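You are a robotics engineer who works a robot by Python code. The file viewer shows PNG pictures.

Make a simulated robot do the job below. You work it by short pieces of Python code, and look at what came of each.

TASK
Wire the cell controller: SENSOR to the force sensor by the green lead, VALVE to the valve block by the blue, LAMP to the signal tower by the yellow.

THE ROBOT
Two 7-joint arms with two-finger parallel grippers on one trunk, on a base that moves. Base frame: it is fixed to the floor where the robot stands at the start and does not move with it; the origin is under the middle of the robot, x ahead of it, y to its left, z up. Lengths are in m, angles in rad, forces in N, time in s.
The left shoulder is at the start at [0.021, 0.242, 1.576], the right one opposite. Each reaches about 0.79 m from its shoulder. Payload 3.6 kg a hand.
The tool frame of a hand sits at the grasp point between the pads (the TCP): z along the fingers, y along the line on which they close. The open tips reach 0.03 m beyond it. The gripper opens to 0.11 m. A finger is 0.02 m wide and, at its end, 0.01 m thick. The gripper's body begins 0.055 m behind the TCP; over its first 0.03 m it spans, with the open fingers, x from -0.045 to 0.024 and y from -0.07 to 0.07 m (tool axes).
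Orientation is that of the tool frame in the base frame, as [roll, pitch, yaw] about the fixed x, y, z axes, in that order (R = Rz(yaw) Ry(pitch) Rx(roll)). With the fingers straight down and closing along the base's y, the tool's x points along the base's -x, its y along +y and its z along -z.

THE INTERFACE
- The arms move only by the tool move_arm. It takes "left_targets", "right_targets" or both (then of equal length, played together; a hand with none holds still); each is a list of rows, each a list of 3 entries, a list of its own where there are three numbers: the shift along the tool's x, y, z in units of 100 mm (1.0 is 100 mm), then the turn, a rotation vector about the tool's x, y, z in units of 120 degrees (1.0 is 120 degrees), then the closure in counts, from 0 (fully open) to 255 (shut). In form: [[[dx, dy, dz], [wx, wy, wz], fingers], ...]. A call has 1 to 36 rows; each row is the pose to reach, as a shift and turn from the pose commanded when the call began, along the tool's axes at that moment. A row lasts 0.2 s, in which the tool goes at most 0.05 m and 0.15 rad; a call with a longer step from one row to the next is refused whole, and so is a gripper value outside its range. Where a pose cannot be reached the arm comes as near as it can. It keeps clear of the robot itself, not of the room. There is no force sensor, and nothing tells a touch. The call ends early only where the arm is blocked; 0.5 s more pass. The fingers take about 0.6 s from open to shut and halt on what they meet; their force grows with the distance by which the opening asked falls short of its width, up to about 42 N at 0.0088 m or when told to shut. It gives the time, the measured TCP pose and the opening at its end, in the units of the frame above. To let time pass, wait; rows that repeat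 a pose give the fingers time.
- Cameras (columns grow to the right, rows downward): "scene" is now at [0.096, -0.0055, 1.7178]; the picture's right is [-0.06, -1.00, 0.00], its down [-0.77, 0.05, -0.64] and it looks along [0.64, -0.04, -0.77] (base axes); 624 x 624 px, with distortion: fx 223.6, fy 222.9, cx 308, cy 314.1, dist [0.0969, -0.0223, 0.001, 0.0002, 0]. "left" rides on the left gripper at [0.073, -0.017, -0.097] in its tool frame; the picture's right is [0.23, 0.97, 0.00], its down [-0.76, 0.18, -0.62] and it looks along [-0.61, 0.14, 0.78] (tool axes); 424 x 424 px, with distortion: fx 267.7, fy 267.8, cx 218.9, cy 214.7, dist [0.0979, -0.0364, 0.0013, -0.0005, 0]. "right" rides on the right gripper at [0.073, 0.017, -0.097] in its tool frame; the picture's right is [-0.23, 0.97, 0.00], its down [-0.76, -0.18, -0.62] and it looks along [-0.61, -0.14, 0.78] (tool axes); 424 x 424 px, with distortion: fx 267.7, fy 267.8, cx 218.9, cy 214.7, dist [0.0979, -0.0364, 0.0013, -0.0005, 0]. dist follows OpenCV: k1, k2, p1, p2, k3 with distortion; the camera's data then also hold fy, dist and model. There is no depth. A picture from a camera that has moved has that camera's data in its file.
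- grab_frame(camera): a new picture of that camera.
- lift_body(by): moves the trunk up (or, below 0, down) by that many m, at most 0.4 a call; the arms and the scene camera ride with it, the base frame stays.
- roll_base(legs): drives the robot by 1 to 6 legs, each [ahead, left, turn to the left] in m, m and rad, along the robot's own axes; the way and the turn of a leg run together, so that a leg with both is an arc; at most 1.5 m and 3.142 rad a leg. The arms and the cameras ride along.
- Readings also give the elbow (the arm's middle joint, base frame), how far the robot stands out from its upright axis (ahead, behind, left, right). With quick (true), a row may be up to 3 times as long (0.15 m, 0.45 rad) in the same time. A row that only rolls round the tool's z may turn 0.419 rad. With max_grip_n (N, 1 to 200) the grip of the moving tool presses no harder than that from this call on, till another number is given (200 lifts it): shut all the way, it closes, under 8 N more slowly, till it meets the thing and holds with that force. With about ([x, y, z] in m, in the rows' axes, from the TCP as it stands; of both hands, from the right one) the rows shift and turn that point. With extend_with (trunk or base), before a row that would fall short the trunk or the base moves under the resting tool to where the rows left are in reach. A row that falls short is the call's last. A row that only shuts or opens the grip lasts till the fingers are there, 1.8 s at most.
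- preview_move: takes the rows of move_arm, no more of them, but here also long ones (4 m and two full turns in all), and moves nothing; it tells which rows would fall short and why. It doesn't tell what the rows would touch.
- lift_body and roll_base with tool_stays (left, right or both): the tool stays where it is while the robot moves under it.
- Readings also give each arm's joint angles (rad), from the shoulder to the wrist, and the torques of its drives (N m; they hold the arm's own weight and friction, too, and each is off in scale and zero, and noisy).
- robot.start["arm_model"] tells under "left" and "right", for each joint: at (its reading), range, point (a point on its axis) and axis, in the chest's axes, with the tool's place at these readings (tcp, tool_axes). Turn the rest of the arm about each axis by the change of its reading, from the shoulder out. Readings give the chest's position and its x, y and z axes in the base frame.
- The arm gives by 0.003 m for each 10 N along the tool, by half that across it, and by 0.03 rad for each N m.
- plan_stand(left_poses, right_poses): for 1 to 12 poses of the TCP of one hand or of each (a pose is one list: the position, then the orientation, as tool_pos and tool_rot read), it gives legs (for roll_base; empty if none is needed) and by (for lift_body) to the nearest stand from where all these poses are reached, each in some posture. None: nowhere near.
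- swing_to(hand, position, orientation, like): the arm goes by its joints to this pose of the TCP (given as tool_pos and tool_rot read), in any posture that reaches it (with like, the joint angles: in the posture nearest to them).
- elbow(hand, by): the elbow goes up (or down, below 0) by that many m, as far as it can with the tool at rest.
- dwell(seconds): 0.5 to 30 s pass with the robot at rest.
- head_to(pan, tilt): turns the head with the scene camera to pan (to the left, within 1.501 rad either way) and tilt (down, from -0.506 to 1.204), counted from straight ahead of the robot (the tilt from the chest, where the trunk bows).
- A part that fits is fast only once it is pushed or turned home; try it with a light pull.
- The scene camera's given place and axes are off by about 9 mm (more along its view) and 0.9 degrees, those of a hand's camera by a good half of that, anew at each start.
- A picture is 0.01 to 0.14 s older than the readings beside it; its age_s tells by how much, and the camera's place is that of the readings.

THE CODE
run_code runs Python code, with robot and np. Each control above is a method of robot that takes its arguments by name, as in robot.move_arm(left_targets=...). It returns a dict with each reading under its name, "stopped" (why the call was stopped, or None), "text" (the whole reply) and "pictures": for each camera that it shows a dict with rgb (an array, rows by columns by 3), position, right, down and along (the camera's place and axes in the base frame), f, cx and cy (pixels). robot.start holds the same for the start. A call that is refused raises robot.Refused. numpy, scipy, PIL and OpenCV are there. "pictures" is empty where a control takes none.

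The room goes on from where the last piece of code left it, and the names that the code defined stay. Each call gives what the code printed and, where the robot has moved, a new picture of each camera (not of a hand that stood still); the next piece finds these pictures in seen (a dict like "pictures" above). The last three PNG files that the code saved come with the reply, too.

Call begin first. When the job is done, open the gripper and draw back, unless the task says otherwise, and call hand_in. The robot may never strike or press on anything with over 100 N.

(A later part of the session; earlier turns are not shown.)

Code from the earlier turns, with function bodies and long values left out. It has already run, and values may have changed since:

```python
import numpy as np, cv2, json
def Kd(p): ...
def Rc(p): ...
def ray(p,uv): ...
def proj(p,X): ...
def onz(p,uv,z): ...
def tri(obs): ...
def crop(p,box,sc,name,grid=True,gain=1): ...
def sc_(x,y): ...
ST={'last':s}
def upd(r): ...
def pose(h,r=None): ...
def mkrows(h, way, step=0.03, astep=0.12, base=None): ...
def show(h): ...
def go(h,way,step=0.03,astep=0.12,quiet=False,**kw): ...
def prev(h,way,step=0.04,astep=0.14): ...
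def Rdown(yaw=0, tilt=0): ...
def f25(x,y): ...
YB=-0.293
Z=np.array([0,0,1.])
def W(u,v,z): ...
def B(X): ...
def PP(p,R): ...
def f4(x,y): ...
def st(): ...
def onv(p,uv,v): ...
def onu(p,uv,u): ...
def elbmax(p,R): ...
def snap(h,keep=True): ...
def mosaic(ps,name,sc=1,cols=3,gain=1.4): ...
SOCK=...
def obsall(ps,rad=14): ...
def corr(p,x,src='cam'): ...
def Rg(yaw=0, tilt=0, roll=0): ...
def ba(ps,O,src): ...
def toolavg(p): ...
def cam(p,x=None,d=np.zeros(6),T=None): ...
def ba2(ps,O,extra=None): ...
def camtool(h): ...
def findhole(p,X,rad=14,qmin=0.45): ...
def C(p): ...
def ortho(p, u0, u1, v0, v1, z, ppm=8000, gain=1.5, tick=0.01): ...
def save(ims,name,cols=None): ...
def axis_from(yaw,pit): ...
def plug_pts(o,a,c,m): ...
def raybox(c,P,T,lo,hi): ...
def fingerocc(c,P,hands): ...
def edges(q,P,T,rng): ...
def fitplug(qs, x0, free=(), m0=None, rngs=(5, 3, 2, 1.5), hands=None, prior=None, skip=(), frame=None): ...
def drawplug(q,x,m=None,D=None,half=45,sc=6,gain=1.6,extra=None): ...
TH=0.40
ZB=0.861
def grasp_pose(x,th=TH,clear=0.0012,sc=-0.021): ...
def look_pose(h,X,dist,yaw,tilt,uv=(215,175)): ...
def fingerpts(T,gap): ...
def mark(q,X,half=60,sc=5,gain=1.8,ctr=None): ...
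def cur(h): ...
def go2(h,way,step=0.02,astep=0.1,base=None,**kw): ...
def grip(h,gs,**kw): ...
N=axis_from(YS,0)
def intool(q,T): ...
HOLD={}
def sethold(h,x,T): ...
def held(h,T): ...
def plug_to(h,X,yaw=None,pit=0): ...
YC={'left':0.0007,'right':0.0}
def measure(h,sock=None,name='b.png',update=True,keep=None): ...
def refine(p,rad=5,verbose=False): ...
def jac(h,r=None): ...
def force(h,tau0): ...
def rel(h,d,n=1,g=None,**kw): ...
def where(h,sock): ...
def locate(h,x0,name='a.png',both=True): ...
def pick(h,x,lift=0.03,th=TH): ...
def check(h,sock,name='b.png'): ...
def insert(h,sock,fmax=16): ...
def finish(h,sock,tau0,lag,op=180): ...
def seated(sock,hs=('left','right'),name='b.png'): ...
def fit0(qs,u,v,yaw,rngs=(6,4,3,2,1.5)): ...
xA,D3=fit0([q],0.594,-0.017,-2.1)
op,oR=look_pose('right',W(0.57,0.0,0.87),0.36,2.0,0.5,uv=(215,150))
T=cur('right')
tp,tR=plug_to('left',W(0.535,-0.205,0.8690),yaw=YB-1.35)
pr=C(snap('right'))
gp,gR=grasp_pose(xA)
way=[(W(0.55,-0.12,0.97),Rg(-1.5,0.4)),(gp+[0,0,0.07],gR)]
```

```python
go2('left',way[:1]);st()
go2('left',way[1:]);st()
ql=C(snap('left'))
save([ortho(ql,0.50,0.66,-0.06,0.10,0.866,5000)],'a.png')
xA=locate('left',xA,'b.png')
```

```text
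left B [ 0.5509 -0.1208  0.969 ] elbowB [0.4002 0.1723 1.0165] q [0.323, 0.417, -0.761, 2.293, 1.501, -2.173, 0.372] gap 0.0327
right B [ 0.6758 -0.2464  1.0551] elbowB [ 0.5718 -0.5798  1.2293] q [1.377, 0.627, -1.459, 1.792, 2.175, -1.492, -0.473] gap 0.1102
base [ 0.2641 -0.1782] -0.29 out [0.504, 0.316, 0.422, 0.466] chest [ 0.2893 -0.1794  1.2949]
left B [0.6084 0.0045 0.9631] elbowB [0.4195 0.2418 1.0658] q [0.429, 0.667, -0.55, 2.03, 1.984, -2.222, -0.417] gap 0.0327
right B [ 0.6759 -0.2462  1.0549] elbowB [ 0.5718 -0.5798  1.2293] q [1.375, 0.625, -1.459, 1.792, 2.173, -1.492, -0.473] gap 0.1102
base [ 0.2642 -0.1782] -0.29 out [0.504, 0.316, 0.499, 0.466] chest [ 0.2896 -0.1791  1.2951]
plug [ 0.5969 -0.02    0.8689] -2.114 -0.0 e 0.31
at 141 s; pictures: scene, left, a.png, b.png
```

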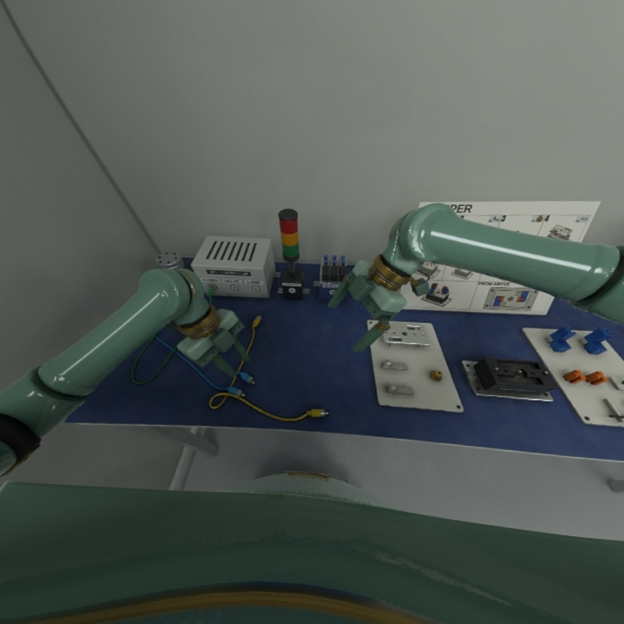

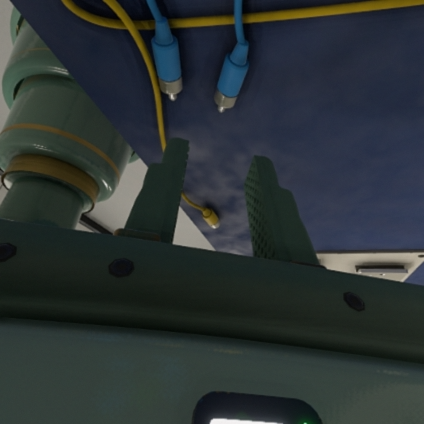

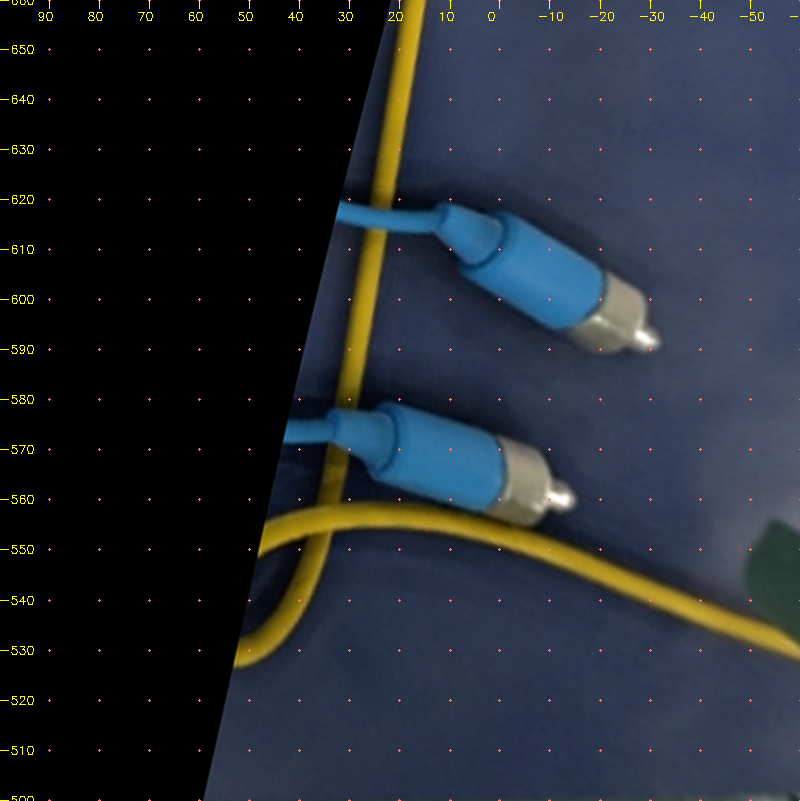

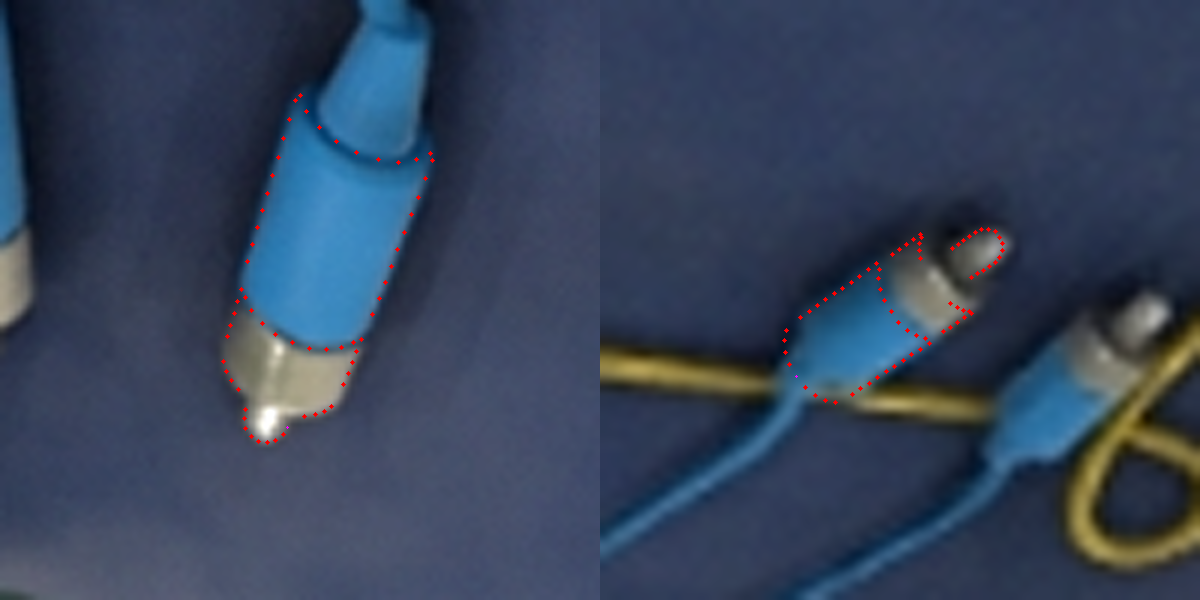

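```python
gp,gR=grasp_pose(xA)
go2('left',[(gp+[0,0,0.03],gR,188)])
xA=locate('left',xA,'a.png')
pick('left',xA,lift=0.04)
T,xw=measure('left',update=False)
```

```text
plug [ 0.5971 -0.0204  0.8693] -2.106 0.011 e 0.26
at [ 0.0005 -0.0013  0.0001] [-0.003   0.0031  0.0019]
gap 0.0136 [9.03, 3.39, 4.68, 3.75, 0.6, 0.31, -0.33]
expected [array([-0.0162,  0.0007,  0.0344]), array([-0.922 ,  0.    ,  0.3871])]
left [] [0. 0. 0.]
right ['VALVE'] [-0.0002  0.0003  0.0003]
in tool [-0.0169  0.0012  0.0343] [-0.9149 -0.0009  0.4036] change [-0.0007  0.0005 -0.0001] e 0.29 gap 0.0136
at 147 s; pictures: scene, left, a.png, b.png
```

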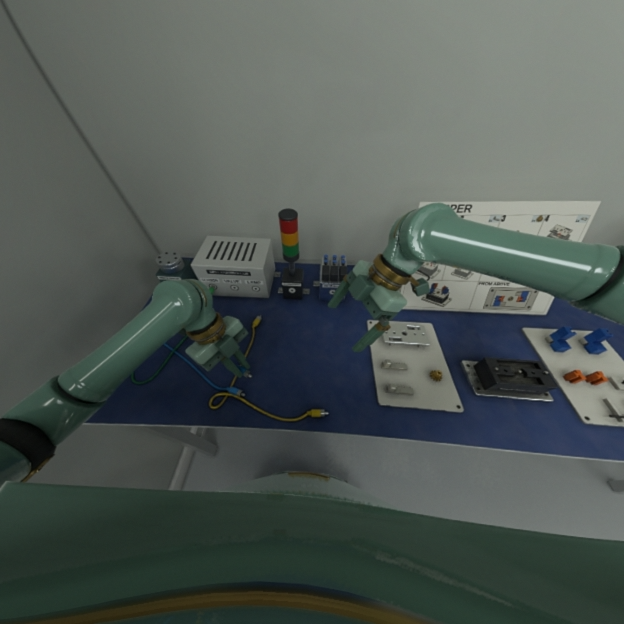

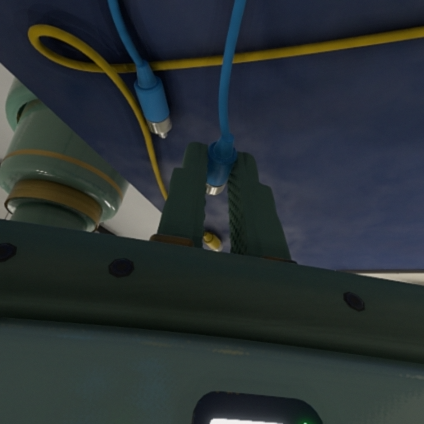

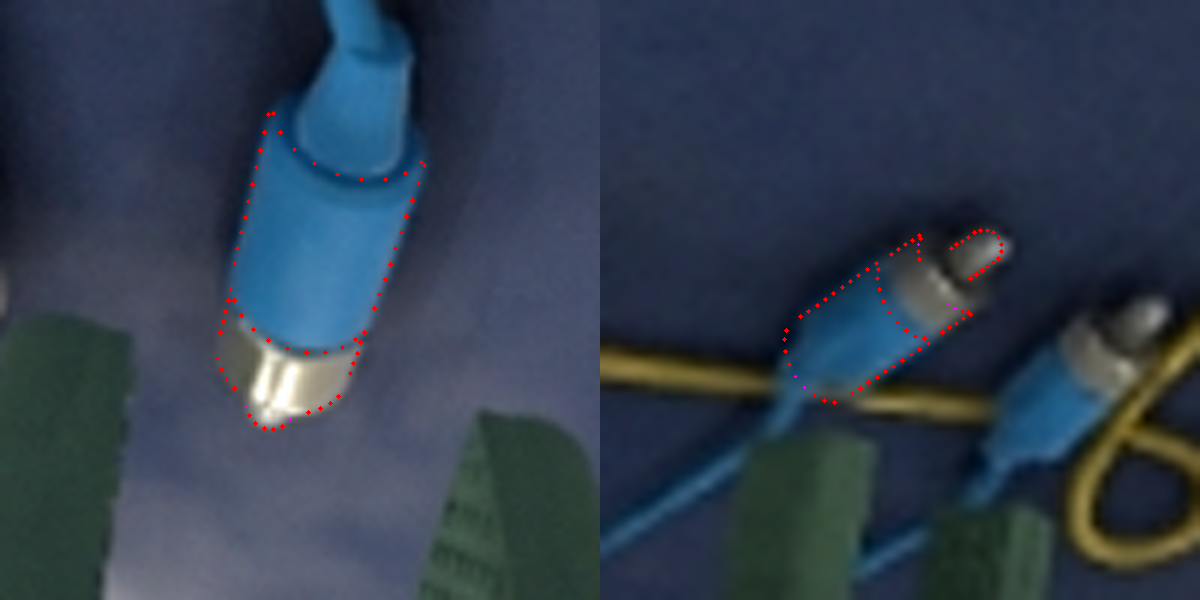

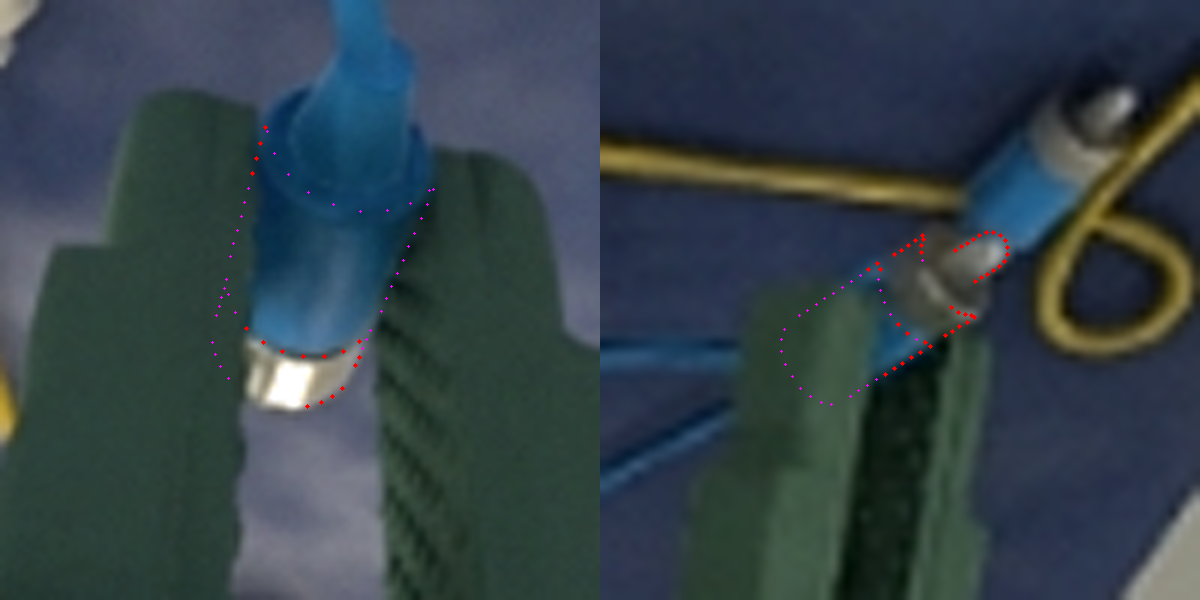

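```python
HOLD['left']=[np.array([-0.0168,0.0008,0.0343]),np.array([-np.cos(.405),0,np.sin(.405)])]
p1=plug_to('left',W(0.68,0.03,0.915),yaw=YB-1.2);p2=plug_to('left',W(0.79,0.08,0.91),yaw=YB-0.3)
print(elbmax(*p1),elbmax(*p2))
go2('left',[p1,p2],step=0.015,astep=0.08);st()
op,oR=look_pose('right',W(0.84,0.095,0.89),0.30,1.25,0.6);print(B(op))
go2('right',[(W(0.72,-0.16,1.02),Rg(1.5,0.55)),(op,oR)],step=0.025)
T,xw=measure('left',update=False)
```

```text
(0.326, 0.383, 0.126) (0.299, 0.426, 0.11)
left B [0.7643 0.0879 0.9337] elbowB [0.4247 0.1828 1.0262] q [0.375, 0.412, -0.237, 1.759, 1.08, -1.866, 0.607] gap 0.0136
right B [ 0.6759 -0.2461  1.0549] elbowB [ 0.5718 -0.5798  1.2293] q [1.375, 0.625, -1.459, 1.792, 2.173, -1.492, -0.473] gap 0.1102
base [ 0.2642 -0.1782] -0.29 out [0.524, 0.316, 0.429, 0.466] chest [ 0.2896 -0.1791  1.295 ]
[ 0.7748 -0.0419  0.9819]
left [] [0. 0. 0.]
right ['VALVE', 'LAMP'] [ 0.0006 -0.0004  0.0003]
in tool [-0.0168  0.0009  0.034 ] [-0.902   0.0004  0.4317] change [ 0.      0.0001 -0.0003] e 0.27 gap 0.0136
at 155 s; pictures: scene, right, left, b.png
```

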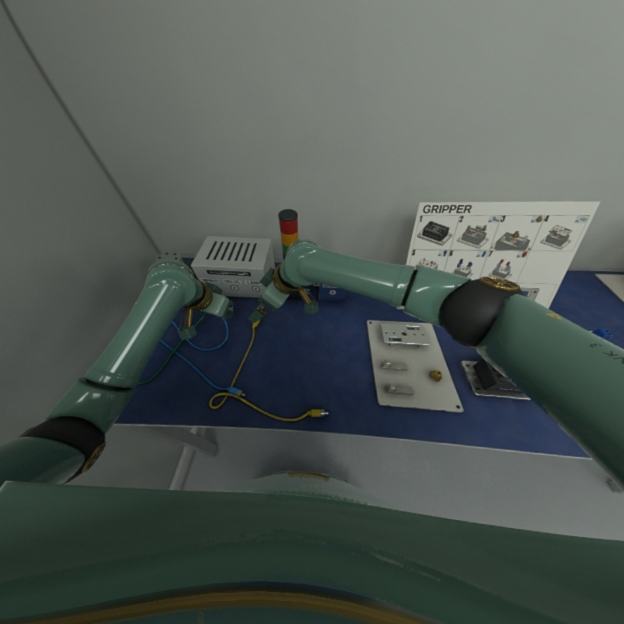

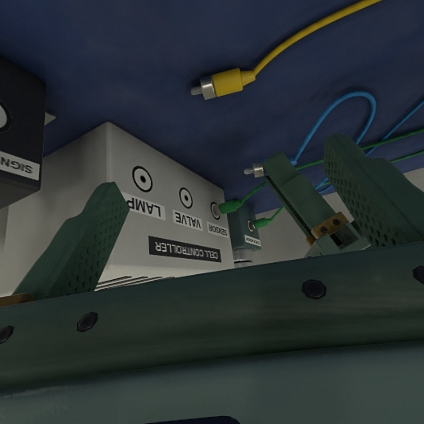

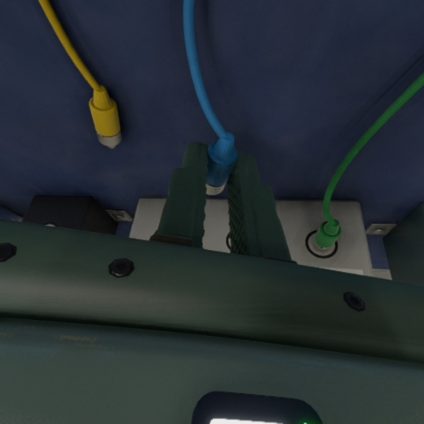

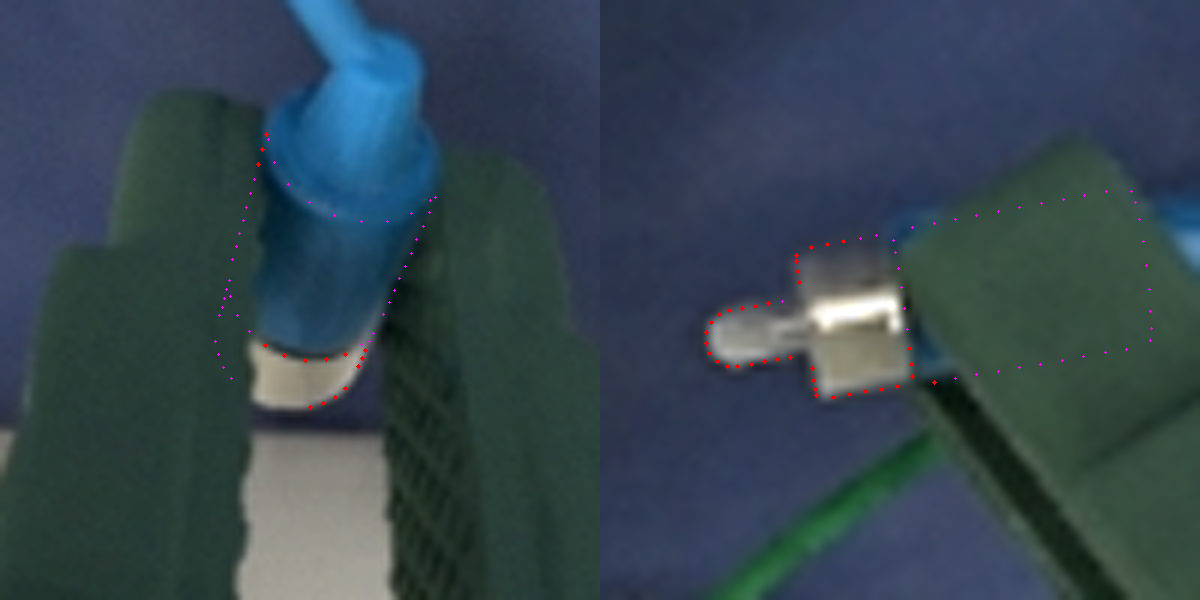

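```python
HOLD['left'][0]=np.array([-0.0168,0.0008,0.0341])
tp,tR=plug_to('left',SOCK['VALVE']-N*0.022)
go2('left',[(tp-N*0.015,tR),(tp,tR)],step=0.012,astep=0.06);st()
T=check('left','VALVE')
```

```text
left B [0.8327 0.0955 0.932 ] elbowB [0.4801 0.1445 1.0457] q [0.572, 0.295, -0.262, 1.454, 0.867, -1.794, 0.792] gap 0.0136
right B [ 0.774  -0.0423  0.9835] elbowB [ 0.6014 -0.3955  1.1844] q [1.258, 0.012, -1.511, 1.154, 1.546, -1.016, 0.138] gap 0.1102
base [ 0.2642 -0.1782] -0.29 out [0.588, 0.316, 0.39, 0.296] chest [ 0.2889 -0.1788  1.2963]
left ['LAMP'] [-0.0005 -0.0002 -0.0006]
right ['LAMP'] [ 0.0008 -0.0009  0.0005]
tip-socket mm (n,left,up) [-11.3   1.2   0.6] collar [-21.1   1.2   0.6] yaw 0.001 pitch -0.005
at 157 s; pictures: scene, left, b.png
```

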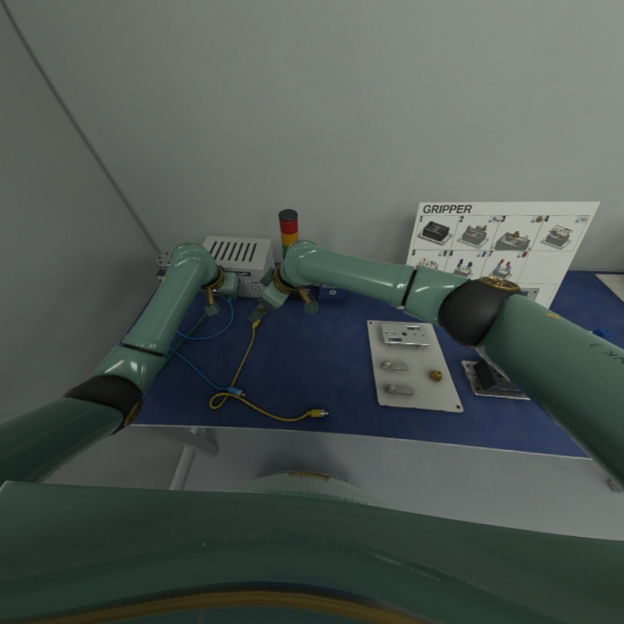

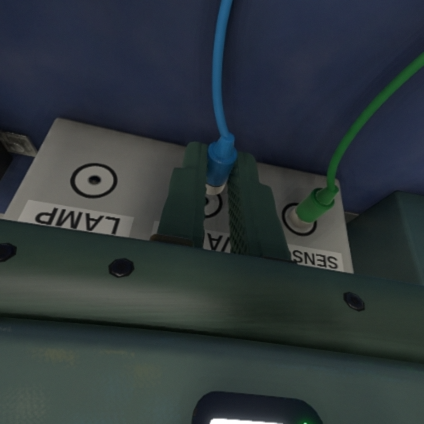

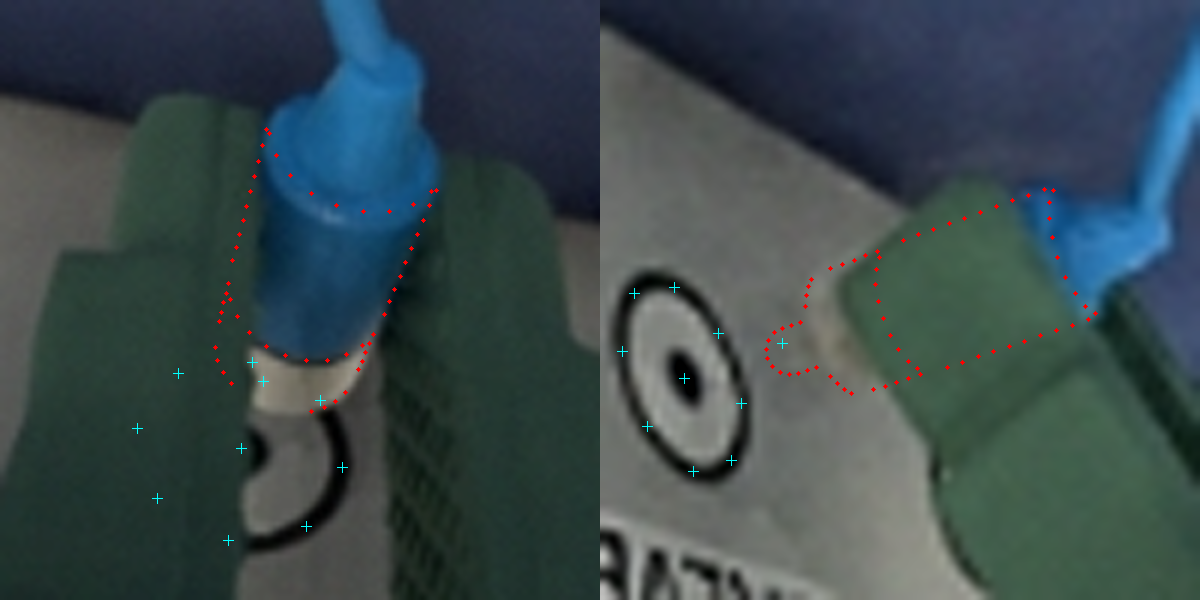

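```python
tau0,lag=insert('left','VALVE')
T=check('left','VALVE')
```

```text
start (array([-14. ,  -0.4,  -0.4]), np.float64(0.0), np.float64(-0.003))
3 (array([-11.6,   0.7,   0. ]), np.float64(0.001), np.float64(-0.003)) [-1.1 -0.2  1. ]
6 (array([-8.2,  0.1,  0.2]), np.float64(0.001), np.float64(-0.002)) [ 0.6  0.4 -0.1]
9 (array([-7.1,  0.4,  0.7]), np.float64(0.0), np.float64(-0.007)) [ 4.3  0.8 -0.2]
12 (array([-5. ,  0.3,  0.5]), np.float64(0.0), np.float64(-0.008)) [8.5 0.3 0. ]
14 (array([-4.6,  0.3,  0.6]), np.float64(-0.002), np.float64(-0.01)) [12.2  0.5 -1.5]
16 (array([-1.6,  0.1,  0.2]), np.float64(-0.003), np.float64(-0.008)) [8.8 0.8 0.7]
18 (array([-1. ,  0.4,  0.9]), np.float64(-0.002), np.float64(-0.01)) [7.8 0.8 1.8]
20 (array([-0.6,  0.2,  0.5]), np.float64(-0.0), np.float64(-0.012)) [15.1  1.  -2.4]
22 (array([-0.3,  0.2,  0.4]), np.float64(-0.003), np.float64(-0.015)) [19.1  1.4 -1.3]
lag 0.008300000000000007
left ['LAMP'] [-0.0003 -0.0006  0.0001]
right ['LAMP'] [ 0.0004 -0.0003  0.0005]
tip-socket mm (n,left,up) [9.5 0.1 0.3] collar [-0.3  0.2  0.4] yaw -0.003 pitch -0.015
at 165 s; pictures: scene, left, b.png
```

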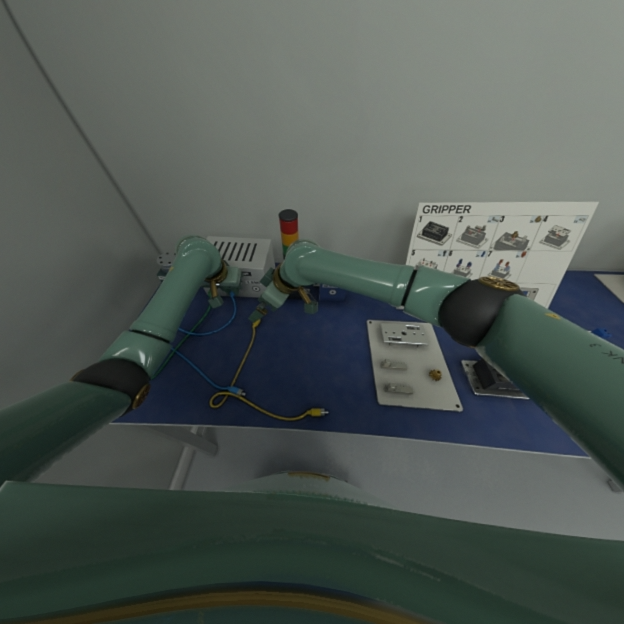

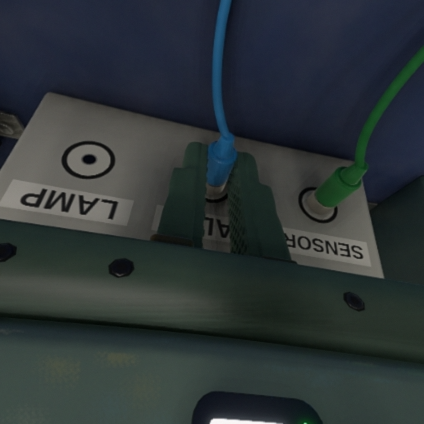

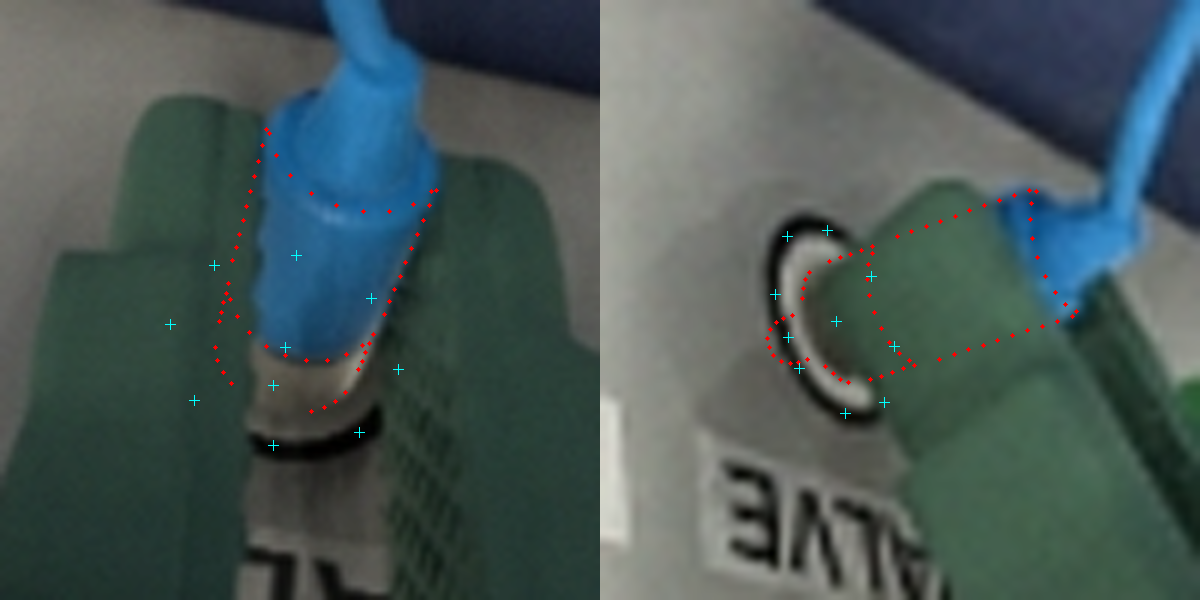

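```python
finish('left','VALVE',tau0,lag)
go2('left',[(W(0.79,0.09,0.98),Rg(0,0.4),120)])
seated('VALVE')
go2('right',[(W(0.72,-0.16,1.02),Rg(1.5,0.55)),(W(0.68,-0.25,1.04),Rg(1.9,0.4))],step=0.025)
xB=np.r_[W(0.562,-0.006,0.8683),YB-1.85,0]
gp,gR=grasp_pose(xB)
go2('left',[(W(0.68,0.03,0.98),Rg(-0.9,0.4),188),(gp+[0,0,0.06],gR)]);st()
ql=C(snap('left'))
save([ortho(ql,0.50,0.64,-0.06,0.08,0.866,6000)],'a.png')
xB=locate('left',xB,'c.png')
```

```text
pull (array([-0.6,  0.2,  0.5]), np.float64(-0.0), np.float64(0.004)) [-2.4 -0.1 -0.8]
push (array([-0.6,  0.2,  0.6]), np.float64(-0.001), np.float64(-0.008)) [11.9  0.9 -1.4]
rest (array([-0.6,  0.2,  0.6]), np.float64(-0.0), np.float64(-0.004)) [ 2.8  0.1 -0.4]
gap 0.0326 [14.17, 3.22, 3.32, 4.84, 0.3, 0.36, -0.41]
VALVE collar mm [-0.3  0.1  0.1] -0.005 0.033 0.37
left B [0.5693 0.0197 0.9542] elbowB [0.3502 0.2282 1.0323] q [0.129, 0.579, -0.274, 2.194, 1.902, -2.344, -0.253] gap 0.0286
right B [ 0.6785 -0.2483  1.0414] elbowB [ 0.5685 -0.5797  1.2326] q [1.403, 0.625, -1.525, 1.826, 2.047, -1.447, -0.332] gap 0.1102
base [ 0.2642 -0.1782] -0.29 out [0.493, 0.316, 0.479, 0.462] chest [ 0.2899 -0.1777  1.2961]
plug [ 0.564  -0.0044  0.8685] -1.858 0.005 e 0.3
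at 178 s; pictures: scene, right, left, b.png, a.png, c.png
```

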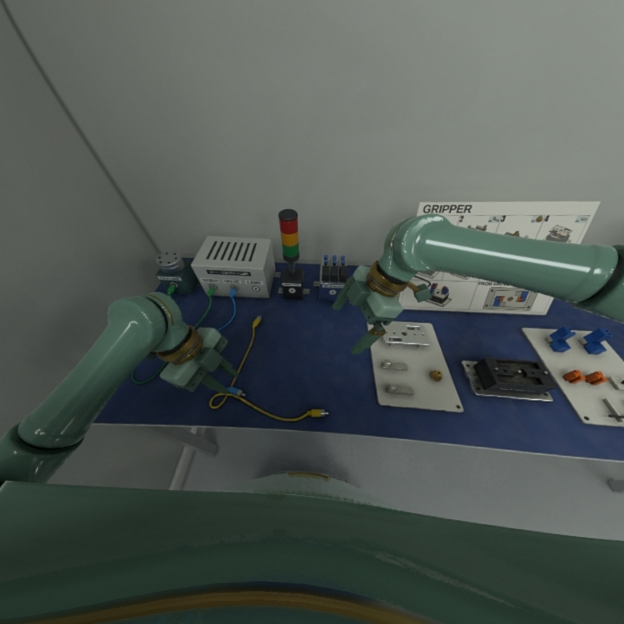

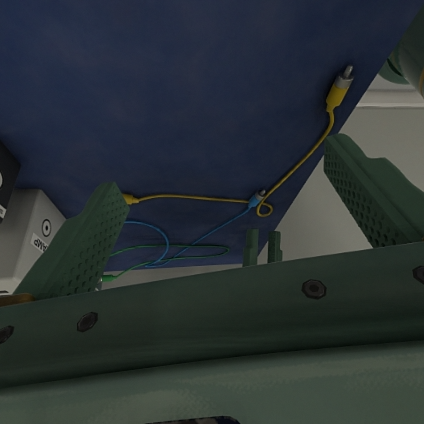

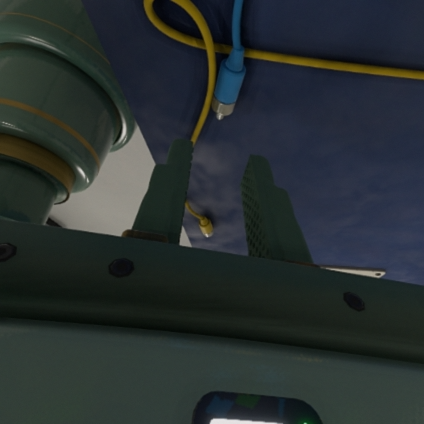

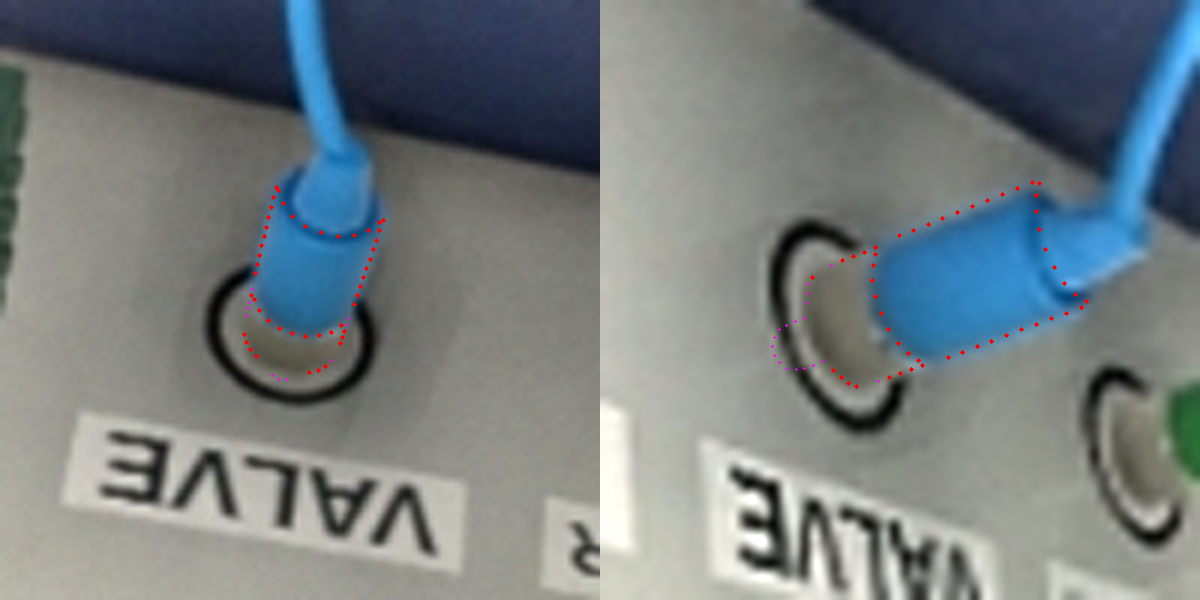

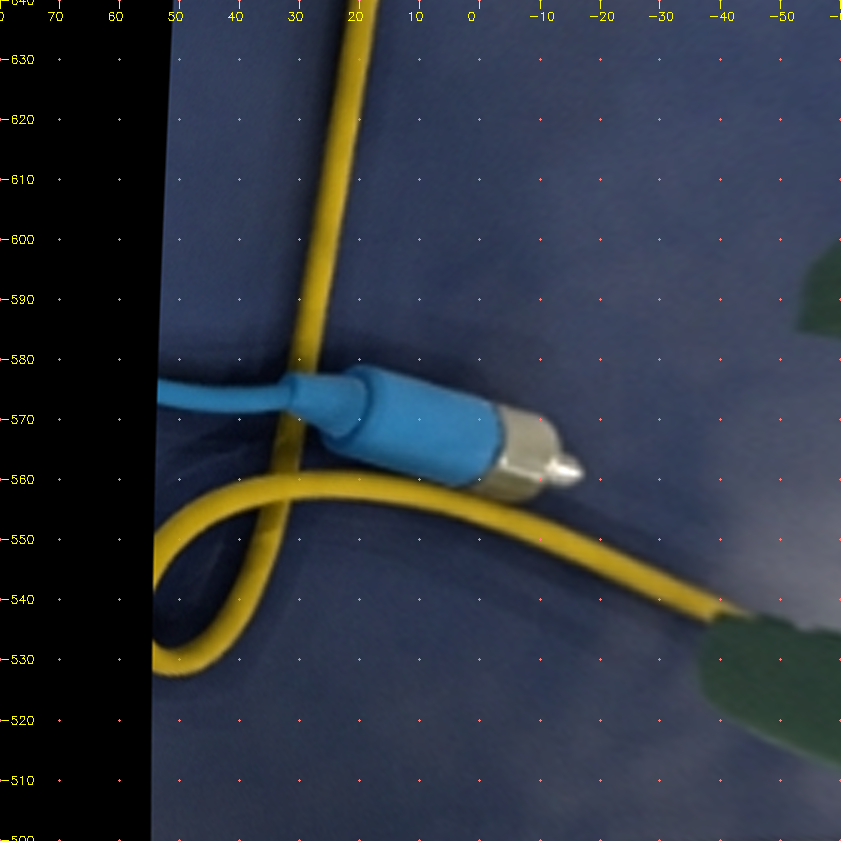

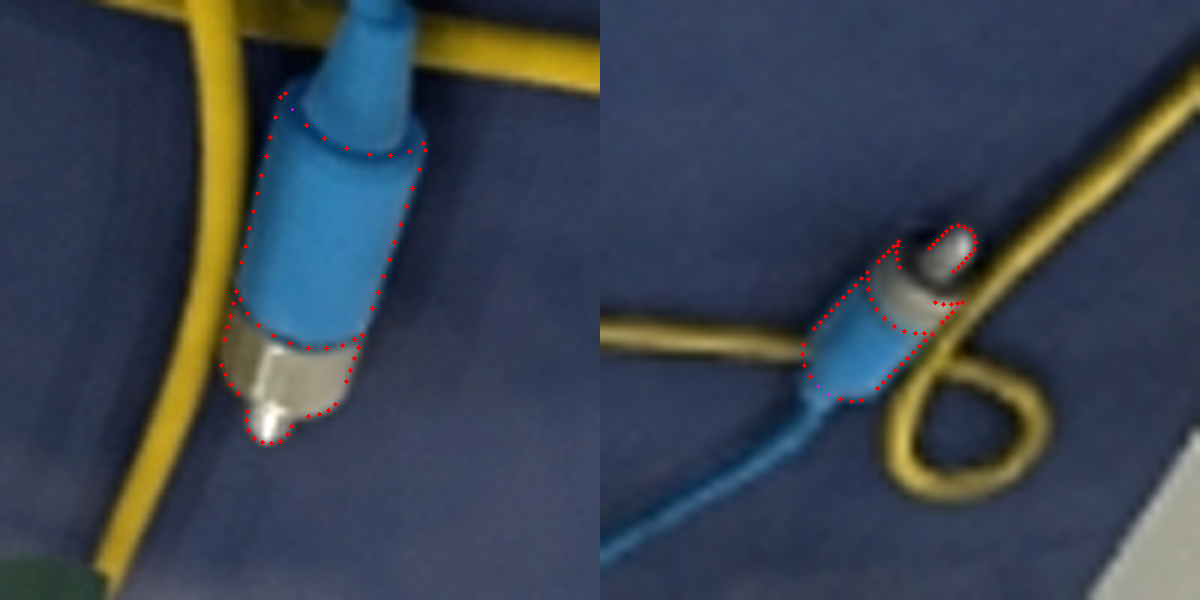

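```python
def tip_pose(X,yaw,th=TH):
    R=Rg(yaw,th);return np.array(X)-R.apply([0.01,YC['left'],0.03]),R
tp,tR=tip_pose(W(0.5405,-0.035,ZB+0.0008),-1.93)
go2('left',[(tp+[0,0,0.05],tR,215),(tp+[0,0,0.012],tR)],step=0.015)
a=snap('left')
go2('left',[(tp,tR)],step=0.005);print(B(cur('left')[0]-tp))
grip('left',[237,237])
b=snap('left')
rel('left',W(-0.027,0.008,0),6)
c=snap('left')
grip('left',[210,210])
rel('left',Z*0.03,3)
gp,gR=grasp_pose(xB)
go2('left',[(gp+[0,0,0.05],gR,188)])
ql=C(snap('left'))
mosaic([a,b,c],'b.png',1.2)
save([ortho(ql,0.48,0.62,-0.06,0.08,0.866,6000)],'a.png')
```

```text
[ 0.0003  0.0012 -0.    ]
gap 0.0065 [5.27, 2.13, 3.26, 4.58, 0.68, 0.42, -0.45]
gap 0.0189 [3.62, 2.43, 2.67, 3.84, 0.63, 0.39, -0.38]
at 186 s; pictures: scene, left, b.png, a.png
```

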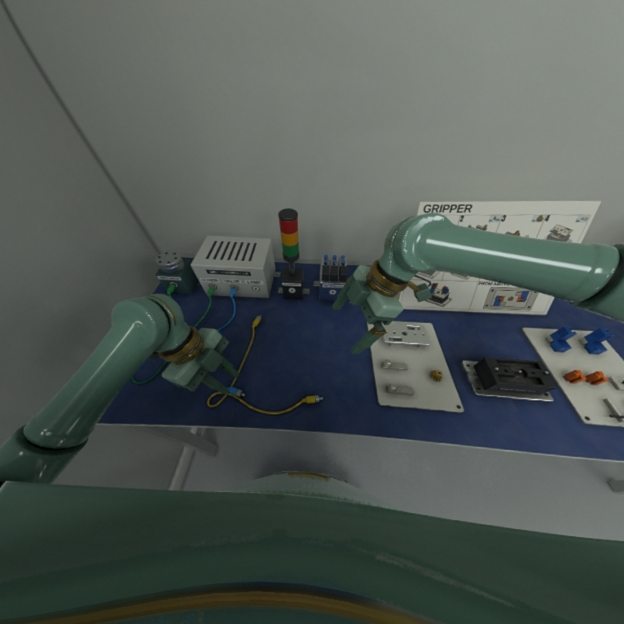

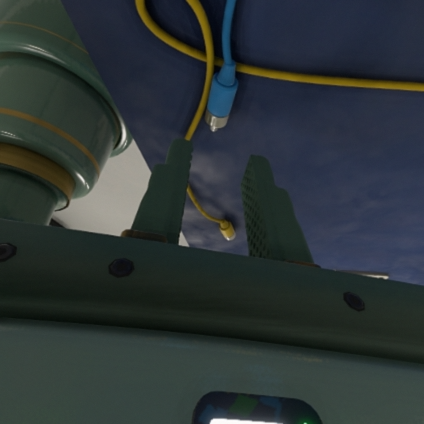

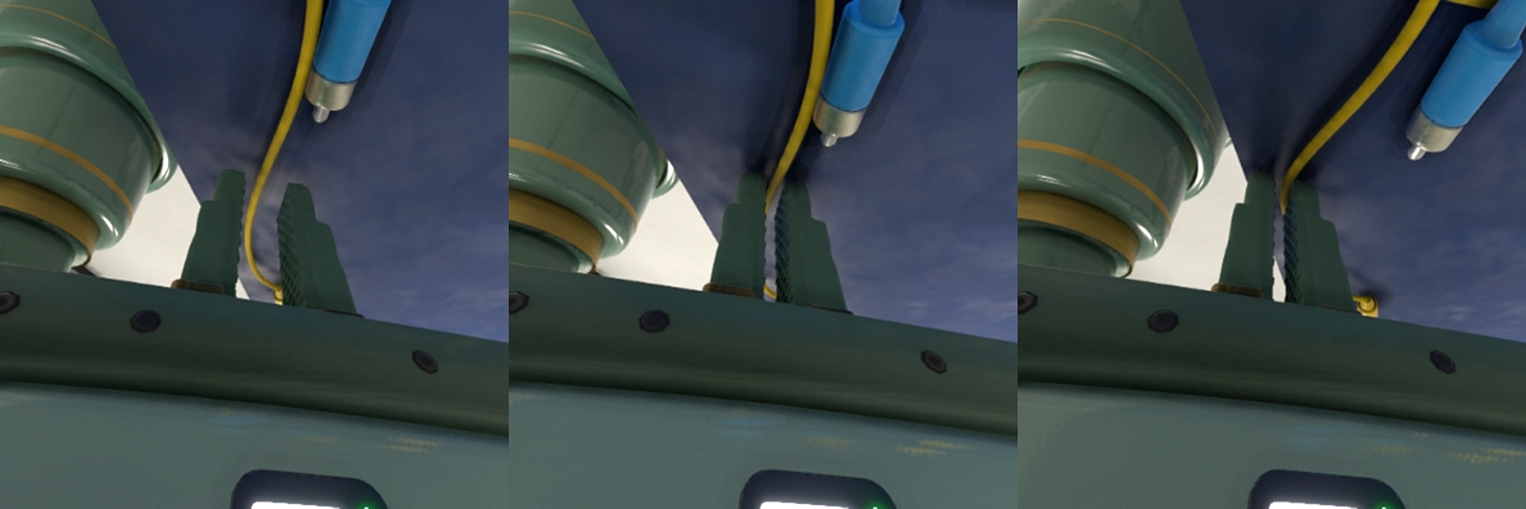

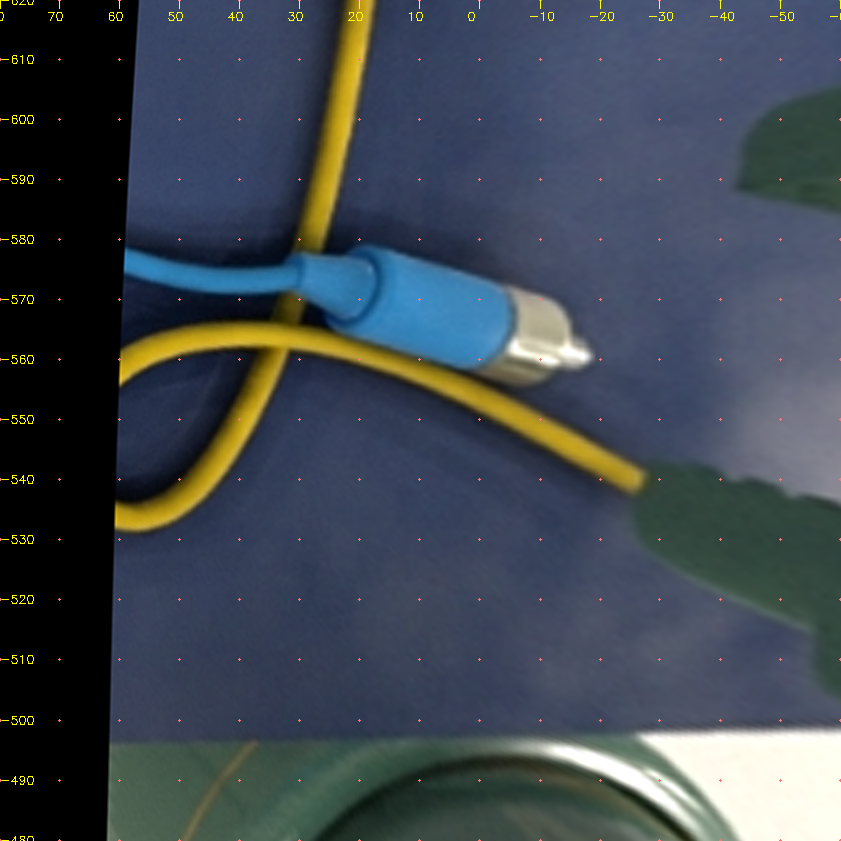

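```python
xB=locate('left',xB,'c.png')
gp,gR=grasp_pose(xB);gp=gp-gR.apply([0,YC['left'],0])
a_=axis_from(xB[3],0);l_=np.cross(Z,a_)
s0=gp+a_*0.054+l_*0.009
go2('left',[(s0+[0,0,0.035],gR,204),(s0+[0,0,0.01],gR)],step=0.015)
go2('left',[(s0+[0,0,-0.0003],gR)],step=0.005);print(B(cur('left')[0]-s0))
a=snap('left')
rel('left',-l_*0.009,3);b=snap('left')
rel('left',-a_*0.02,4);c=snap('left');print(B(cur('left')[0]-gp))
mosaic([a,b,c],'b.png',1.2)
```

```text
plug [ 0.5639 -0.0052  0.8689] -1.857 -0.02 e 0.31
[0.0006 0.0008 0.0009]
[-0.0099 -0.0301  0.0011]
at 191 s; pictures: scene, left, c.png, b.png
```

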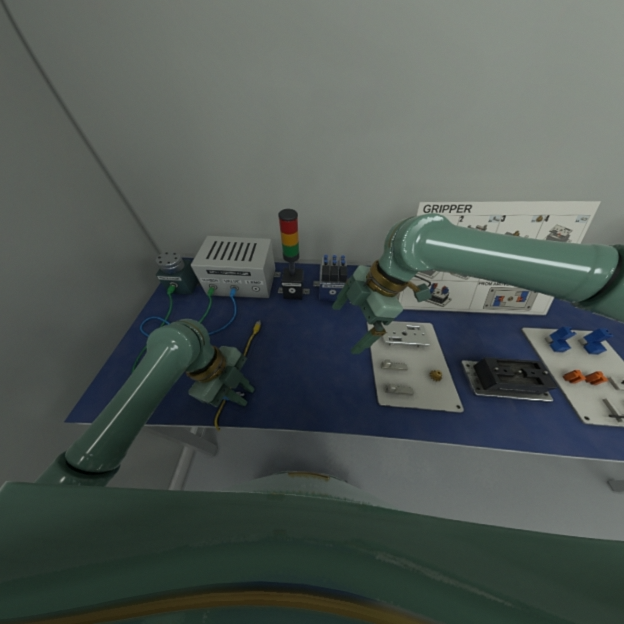

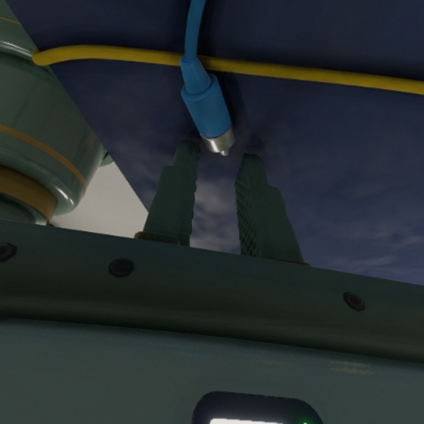

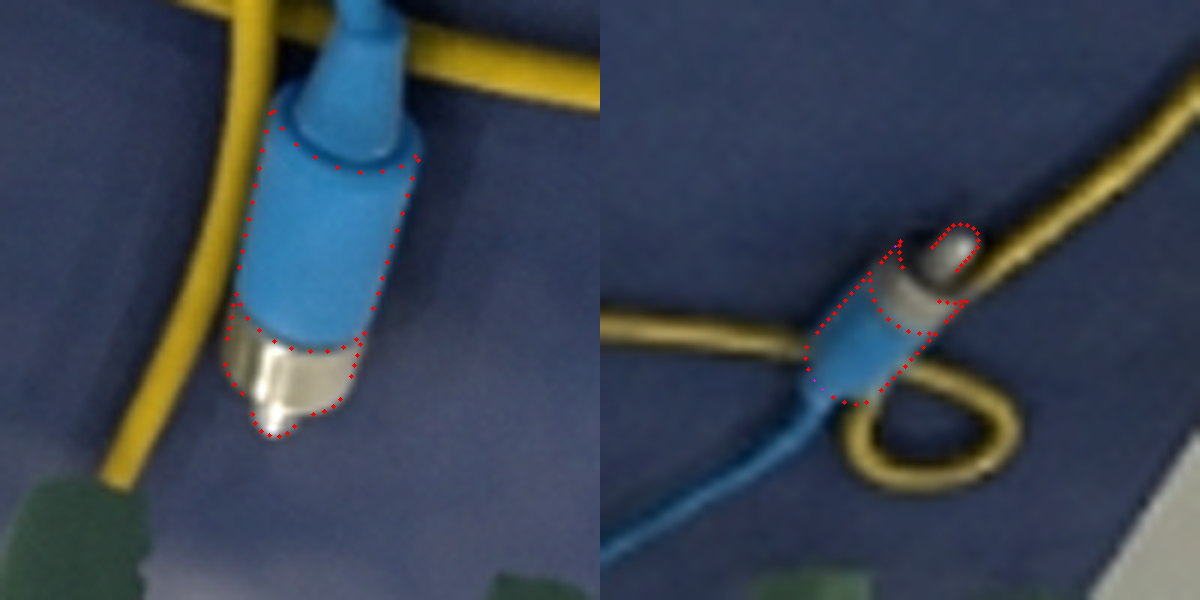

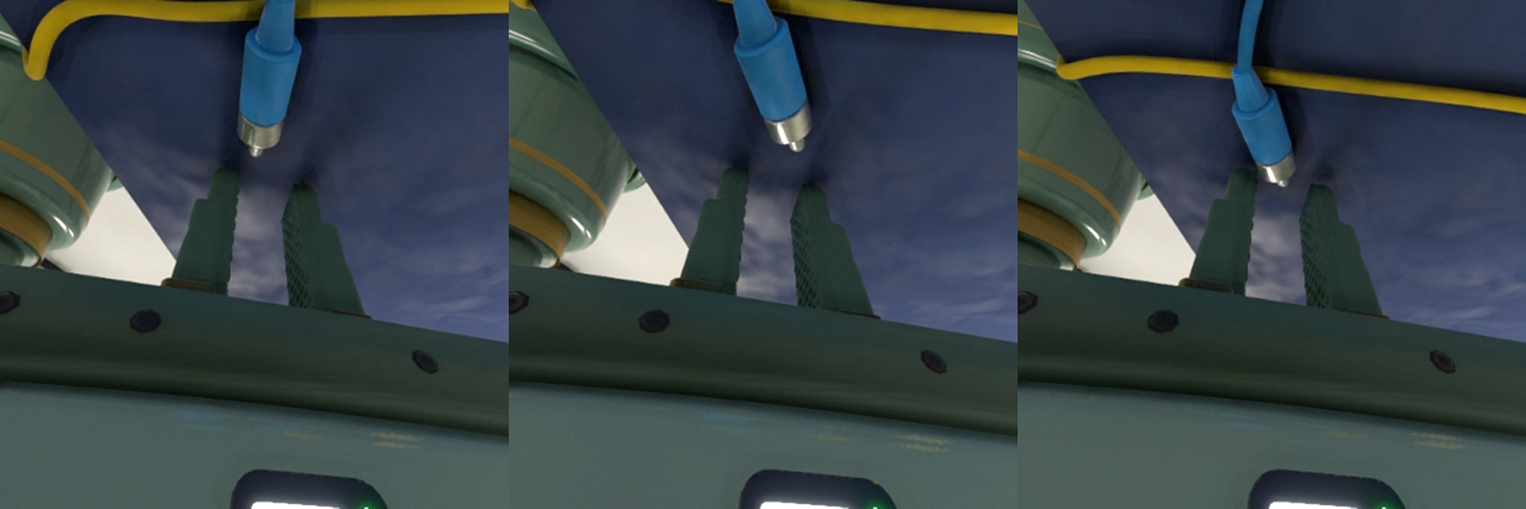

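```python
a=seen['scene'];ra=C(snap('right'));t0=ST['last']['time_s']
r=upd(robot.dwell(seconds=1.0))
b=robot.grab_frame(camera='scene')['pictures']['scene'];rb=C(snap('right'));print(t0,r['time_s'])
save([crop(p,(170,300,330,500),4,None,gain=1.7) for p in(a,b)],'a.png')
save([crop(p,(100,100,340,280),3.3,None,gain=1.8) for p in(ra,rb)],'b.png')
```

```text
191.3 196.6
at 197 s; pictures: scene, a.png, b.png
```

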